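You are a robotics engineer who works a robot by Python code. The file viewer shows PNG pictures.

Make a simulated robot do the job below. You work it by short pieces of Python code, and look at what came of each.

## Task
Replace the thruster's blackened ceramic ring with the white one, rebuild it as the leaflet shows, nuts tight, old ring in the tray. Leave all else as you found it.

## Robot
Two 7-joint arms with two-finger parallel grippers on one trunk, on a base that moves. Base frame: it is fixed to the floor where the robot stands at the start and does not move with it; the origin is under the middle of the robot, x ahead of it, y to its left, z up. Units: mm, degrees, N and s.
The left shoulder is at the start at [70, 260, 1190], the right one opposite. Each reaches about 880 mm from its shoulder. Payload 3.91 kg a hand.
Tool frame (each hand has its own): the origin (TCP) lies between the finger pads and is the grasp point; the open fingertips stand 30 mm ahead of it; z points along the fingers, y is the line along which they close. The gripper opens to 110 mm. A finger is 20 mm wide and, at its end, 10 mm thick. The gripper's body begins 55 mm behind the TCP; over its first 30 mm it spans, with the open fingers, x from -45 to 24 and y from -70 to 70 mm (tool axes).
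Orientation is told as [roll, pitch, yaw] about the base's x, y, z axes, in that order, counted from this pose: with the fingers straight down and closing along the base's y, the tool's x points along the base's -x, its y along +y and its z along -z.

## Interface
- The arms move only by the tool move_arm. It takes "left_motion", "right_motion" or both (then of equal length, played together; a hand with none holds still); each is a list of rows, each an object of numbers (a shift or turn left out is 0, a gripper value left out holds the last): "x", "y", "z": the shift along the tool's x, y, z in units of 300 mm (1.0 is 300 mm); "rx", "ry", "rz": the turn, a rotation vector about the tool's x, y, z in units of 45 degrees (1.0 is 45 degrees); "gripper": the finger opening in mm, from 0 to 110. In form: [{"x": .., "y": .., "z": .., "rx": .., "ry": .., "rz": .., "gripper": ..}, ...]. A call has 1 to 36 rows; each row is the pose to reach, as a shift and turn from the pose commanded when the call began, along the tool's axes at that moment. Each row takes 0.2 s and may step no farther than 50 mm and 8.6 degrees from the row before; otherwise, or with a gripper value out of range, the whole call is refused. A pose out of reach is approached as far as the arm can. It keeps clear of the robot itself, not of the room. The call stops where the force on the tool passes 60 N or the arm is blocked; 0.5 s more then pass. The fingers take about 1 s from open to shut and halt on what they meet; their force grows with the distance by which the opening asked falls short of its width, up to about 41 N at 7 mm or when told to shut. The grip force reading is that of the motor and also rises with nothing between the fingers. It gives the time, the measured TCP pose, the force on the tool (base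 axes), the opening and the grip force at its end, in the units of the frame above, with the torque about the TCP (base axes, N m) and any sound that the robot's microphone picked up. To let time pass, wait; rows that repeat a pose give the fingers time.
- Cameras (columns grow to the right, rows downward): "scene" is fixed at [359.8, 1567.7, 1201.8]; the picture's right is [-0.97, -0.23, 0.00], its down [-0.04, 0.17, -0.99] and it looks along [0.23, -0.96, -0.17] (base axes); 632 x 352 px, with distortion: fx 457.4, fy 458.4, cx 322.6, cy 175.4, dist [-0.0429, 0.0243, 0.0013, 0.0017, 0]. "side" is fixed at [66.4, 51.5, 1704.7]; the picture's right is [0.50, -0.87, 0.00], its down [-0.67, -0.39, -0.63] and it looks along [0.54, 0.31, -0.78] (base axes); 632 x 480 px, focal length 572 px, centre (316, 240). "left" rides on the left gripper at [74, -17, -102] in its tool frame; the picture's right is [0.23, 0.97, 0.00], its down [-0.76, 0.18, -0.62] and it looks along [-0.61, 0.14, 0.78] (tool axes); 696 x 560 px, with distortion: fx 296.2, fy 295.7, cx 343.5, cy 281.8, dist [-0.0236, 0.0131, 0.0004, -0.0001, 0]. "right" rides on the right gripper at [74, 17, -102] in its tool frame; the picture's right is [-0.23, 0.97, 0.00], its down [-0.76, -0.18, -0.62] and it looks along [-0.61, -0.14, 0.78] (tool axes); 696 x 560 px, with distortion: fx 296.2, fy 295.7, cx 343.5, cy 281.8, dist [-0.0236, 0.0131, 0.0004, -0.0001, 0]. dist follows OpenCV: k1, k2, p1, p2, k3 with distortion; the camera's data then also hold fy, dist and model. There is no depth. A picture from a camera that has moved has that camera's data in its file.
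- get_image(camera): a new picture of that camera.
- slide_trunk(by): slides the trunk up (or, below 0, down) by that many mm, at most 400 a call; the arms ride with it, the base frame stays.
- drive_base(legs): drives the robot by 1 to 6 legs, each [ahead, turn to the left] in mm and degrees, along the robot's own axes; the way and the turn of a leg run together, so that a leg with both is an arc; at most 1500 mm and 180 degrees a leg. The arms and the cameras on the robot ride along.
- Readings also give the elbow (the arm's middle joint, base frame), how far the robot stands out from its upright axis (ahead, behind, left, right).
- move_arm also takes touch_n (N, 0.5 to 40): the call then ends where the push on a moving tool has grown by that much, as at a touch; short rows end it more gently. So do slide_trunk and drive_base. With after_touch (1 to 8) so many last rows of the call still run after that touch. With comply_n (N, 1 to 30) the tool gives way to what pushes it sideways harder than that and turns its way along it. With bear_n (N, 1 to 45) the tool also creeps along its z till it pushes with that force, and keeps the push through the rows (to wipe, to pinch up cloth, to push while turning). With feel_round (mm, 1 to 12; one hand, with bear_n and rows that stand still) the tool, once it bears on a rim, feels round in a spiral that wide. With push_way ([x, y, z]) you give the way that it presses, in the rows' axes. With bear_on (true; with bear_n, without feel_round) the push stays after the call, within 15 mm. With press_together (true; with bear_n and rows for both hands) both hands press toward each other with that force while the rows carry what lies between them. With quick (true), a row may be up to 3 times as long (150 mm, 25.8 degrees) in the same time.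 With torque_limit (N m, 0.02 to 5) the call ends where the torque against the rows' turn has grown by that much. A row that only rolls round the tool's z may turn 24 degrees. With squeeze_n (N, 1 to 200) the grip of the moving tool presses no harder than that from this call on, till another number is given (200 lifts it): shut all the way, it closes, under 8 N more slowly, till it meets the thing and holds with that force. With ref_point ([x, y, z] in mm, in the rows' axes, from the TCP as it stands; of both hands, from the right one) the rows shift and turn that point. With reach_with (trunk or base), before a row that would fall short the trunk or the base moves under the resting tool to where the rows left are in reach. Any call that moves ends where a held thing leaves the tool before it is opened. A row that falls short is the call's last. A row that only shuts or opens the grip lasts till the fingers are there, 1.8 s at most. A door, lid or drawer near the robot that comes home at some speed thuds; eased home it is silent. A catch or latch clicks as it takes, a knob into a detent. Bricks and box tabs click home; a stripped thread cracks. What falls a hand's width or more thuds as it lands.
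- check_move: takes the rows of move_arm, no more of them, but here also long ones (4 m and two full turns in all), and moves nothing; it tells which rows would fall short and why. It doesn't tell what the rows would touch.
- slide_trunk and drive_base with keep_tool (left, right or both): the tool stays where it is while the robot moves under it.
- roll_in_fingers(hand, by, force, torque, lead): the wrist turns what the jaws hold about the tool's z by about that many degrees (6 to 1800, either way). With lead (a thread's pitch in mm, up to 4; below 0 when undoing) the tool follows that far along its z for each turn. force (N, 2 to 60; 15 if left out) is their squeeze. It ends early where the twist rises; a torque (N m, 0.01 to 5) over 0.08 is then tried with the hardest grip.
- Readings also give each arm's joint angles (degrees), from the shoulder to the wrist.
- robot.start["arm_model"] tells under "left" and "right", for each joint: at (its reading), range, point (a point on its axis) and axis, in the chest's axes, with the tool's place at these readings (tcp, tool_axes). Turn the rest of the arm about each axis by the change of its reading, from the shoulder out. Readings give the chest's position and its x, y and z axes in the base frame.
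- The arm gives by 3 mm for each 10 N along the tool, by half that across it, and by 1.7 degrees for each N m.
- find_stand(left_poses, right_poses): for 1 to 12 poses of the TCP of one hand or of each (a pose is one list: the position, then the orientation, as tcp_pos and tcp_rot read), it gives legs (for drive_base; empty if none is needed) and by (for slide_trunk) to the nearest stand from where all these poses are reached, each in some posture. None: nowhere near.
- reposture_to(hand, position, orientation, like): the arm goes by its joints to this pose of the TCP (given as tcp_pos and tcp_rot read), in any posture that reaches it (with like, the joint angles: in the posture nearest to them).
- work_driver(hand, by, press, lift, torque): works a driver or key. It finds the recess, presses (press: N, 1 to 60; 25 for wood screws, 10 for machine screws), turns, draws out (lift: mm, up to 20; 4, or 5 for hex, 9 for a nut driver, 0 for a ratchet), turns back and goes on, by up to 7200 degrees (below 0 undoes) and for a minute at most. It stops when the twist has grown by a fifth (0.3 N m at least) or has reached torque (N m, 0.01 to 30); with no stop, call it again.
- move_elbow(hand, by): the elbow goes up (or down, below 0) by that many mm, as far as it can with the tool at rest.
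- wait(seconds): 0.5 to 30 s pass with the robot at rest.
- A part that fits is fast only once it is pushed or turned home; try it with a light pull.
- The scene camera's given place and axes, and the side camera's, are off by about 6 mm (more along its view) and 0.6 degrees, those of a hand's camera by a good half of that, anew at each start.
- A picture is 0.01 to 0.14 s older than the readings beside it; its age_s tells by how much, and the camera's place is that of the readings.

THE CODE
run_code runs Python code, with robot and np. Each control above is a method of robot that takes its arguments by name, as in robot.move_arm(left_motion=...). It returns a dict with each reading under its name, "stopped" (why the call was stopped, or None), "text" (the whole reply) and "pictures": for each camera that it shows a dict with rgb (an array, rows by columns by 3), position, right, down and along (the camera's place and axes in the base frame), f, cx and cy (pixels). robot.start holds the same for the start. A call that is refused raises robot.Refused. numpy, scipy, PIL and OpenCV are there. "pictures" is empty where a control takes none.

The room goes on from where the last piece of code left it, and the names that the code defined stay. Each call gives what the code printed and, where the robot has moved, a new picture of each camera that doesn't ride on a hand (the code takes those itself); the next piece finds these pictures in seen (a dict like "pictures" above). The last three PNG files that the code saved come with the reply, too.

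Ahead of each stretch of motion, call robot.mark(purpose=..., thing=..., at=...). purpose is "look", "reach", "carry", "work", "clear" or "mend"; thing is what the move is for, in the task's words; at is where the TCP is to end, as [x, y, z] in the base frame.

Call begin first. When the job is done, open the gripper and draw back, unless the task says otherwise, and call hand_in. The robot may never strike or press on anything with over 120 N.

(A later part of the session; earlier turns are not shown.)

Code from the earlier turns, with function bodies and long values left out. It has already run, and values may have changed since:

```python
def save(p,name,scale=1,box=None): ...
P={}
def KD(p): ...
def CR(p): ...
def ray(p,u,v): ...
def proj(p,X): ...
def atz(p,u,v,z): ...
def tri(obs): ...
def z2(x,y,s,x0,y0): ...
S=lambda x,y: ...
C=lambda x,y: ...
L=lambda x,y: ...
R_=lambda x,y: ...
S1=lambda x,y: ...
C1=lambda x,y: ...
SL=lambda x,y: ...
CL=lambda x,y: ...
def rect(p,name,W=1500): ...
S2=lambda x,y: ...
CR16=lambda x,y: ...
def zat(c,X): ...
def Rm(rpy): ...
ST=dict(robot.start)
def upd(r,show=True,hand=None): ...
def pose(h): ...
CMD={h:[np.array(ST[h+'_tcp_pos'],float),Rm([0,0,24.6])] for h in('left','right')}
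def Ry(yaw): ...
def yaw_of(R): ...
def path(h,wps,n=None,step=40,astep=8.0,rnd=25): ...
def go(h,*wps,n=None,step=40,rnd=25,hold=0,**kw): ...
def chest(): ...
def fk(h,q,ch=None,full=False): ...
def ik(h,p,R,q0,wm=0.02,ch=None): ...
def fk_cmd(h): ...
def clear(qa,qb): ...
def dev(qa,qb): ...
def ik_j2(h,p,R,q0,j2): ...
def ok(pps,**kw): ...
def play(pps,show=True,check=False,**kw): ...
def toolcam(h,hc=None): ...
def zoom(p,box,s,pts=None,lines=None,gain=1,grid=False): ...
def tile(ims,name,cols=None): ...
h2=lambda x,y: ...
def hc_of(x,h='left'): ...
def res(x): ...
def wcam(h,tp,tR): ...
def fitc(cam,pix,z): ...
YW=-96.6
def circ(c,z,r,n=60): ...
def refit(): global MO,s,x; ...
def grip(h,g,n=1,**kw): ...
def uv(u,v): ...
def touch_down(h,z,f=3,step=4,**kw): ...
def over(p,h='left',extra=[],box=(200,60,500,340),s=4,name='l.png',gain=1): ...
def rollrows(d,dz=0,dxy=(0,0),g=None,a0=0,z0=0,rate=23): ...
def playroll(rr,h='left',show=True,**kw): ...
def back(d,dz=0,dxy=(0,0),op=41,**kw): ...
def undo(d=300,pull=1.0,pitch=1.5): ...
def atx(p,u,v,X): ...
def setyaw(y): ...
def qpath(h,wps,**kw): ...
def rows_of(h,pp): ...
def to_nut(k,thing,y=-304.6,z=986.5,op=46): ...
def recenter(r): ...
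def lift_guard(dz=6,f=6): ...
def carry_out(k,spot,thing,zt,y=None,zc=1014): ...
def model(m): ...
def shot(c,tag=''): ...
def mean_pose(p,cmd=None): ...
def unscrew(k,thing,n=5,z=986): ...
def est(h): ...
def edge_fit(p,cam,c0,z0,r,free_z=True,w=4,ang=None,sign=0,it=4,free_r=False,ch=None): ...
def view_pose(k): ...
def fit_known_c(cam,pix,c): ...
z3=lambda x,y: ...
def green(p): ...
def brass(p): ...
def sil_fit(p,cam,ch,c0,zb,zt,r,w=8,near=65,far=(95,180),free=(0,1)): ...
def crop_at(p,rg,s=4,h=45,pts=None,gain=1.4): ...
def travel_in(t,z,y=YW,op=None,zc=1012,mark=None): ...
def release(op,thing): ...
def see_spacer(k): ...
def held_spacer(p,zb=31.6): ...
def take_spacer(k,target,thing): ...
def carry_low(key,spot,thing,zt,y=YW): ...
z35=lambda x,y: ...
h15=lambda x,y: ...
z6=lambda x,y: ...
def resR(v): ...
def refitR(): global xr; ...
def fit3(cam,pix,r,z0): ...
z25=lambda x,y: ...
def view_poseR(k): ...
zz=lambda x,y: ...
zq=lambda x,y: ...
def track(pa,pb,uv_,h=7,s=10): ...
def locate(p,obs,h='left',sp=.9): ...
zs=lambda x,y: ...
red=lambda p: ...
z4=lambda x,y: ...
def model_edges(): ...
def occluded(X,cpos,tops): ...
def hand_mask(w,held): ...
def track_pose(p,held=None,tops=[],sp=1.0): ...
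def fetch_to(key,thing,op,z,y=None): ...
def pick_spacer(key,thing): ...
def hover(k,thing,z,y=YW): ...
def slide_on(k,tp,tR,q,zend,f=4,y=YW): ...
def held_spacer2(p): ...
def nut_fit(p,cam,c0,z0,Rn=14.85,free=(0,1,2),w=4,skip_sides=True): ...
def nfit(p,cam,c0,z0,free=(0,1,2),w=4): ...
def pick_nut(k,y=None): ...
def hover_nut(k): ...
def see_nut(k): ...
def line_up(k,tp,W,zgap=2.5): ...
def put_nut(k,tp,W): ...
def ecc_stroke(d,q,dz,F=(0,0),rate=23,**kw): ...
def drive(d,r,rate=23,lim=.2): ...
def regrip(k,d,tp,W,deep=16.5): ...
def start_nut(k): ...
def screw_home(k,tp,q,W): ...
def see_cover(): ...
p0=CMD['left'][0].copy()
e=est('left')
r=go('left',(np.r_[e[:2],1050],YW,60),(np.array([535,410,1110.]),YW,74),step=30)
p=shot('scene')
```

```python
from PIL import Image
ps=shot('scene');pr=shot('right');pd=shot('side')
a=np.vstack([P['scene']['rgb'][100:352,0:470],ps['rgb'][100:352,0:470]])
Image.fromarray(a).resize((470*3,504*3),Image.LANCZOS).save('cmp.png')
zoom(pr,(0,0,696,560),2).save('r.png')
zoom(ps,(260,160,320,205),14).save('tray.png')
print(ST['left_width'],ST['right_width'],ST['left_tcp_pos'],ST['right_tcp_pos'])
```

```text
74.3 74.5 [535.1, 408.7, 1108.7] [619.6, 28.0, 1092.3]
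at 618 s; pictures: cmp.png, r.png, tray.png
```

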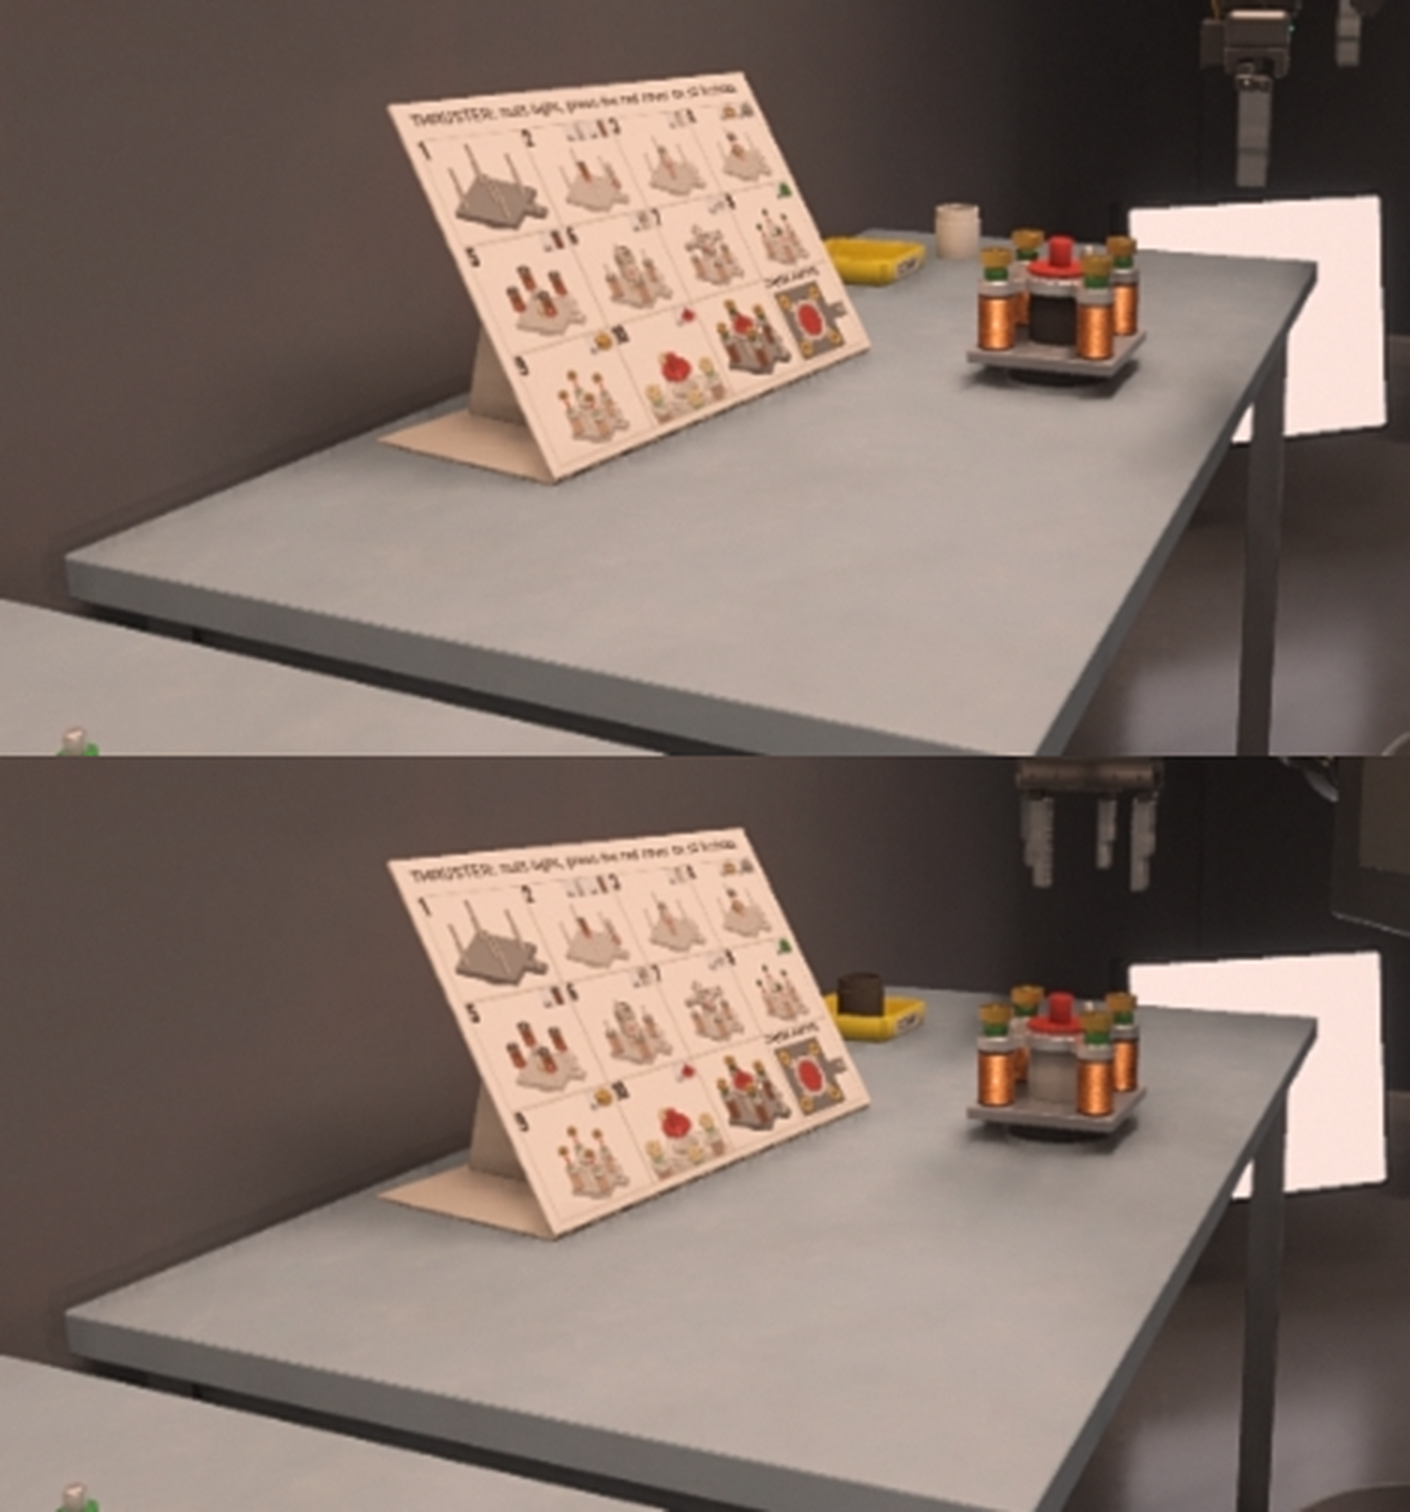

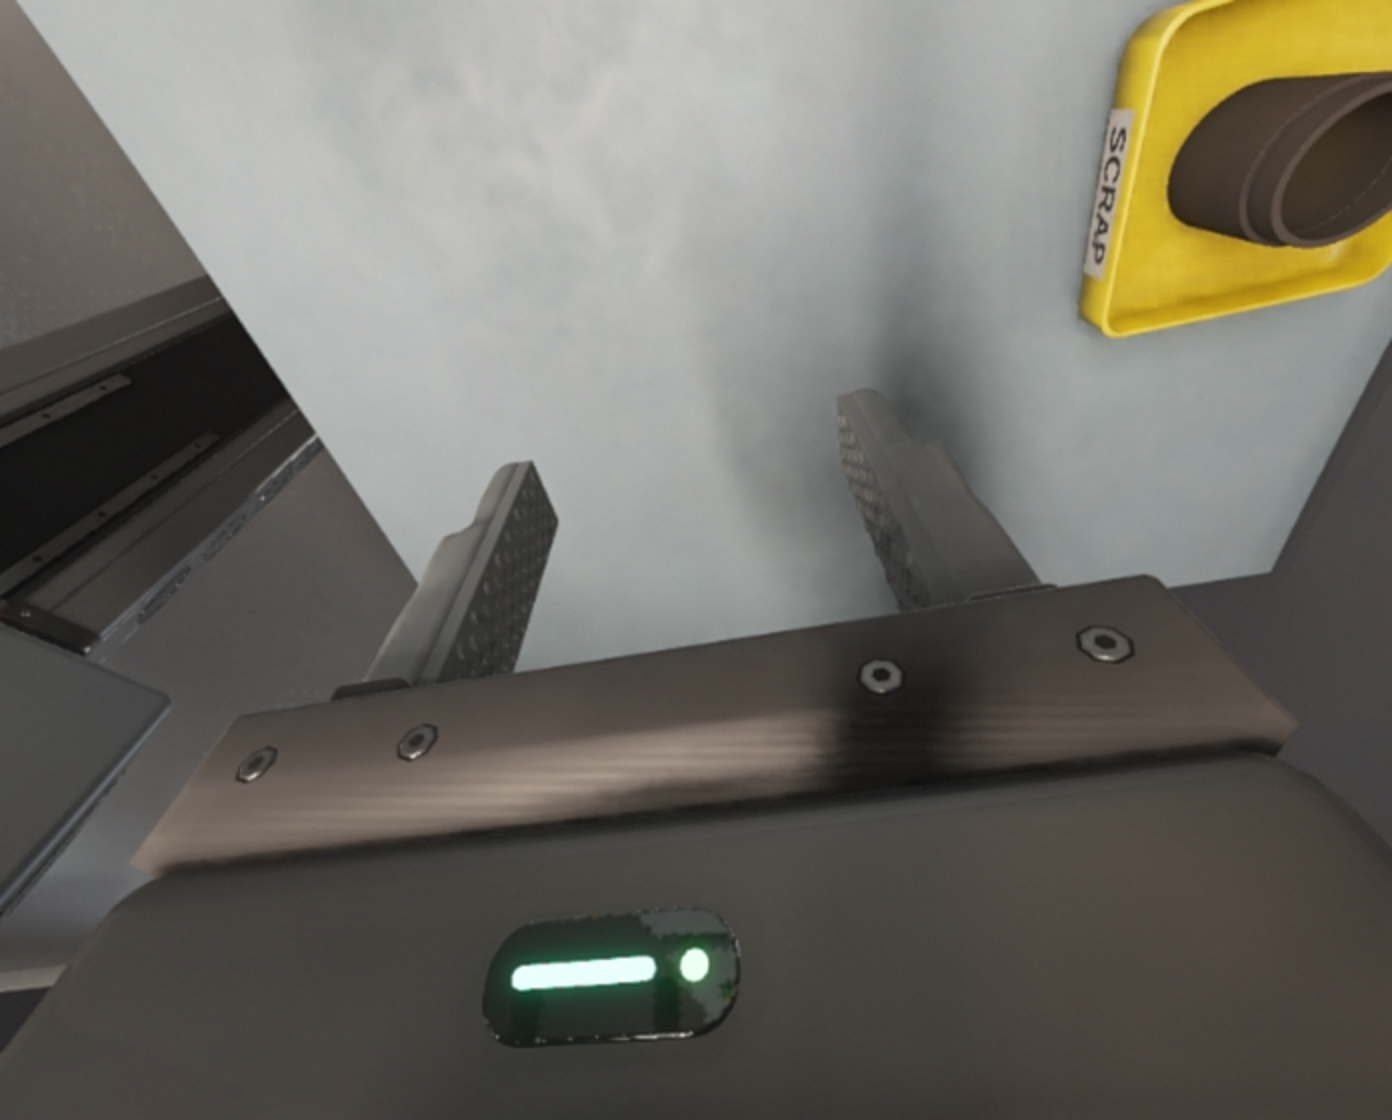

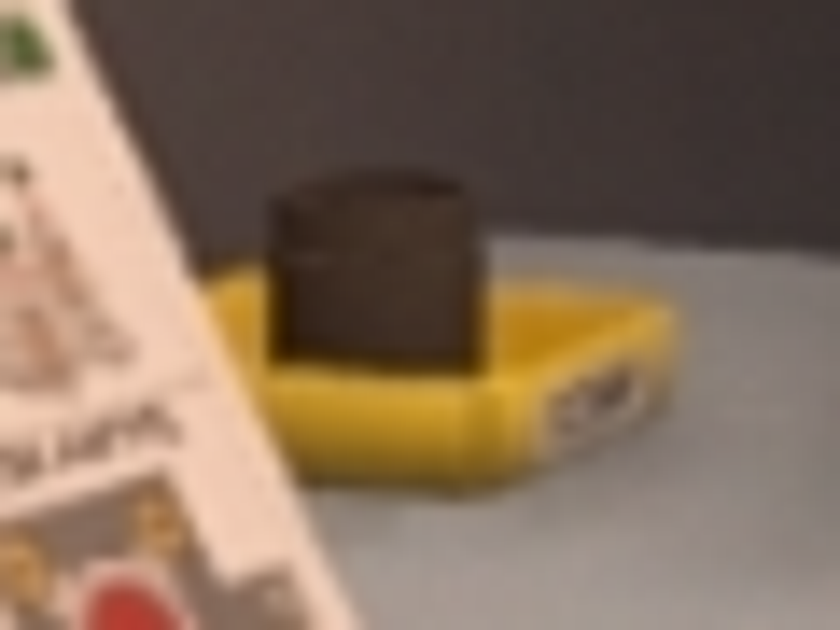

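Request:
hand_in()

```text
Handed in.
```

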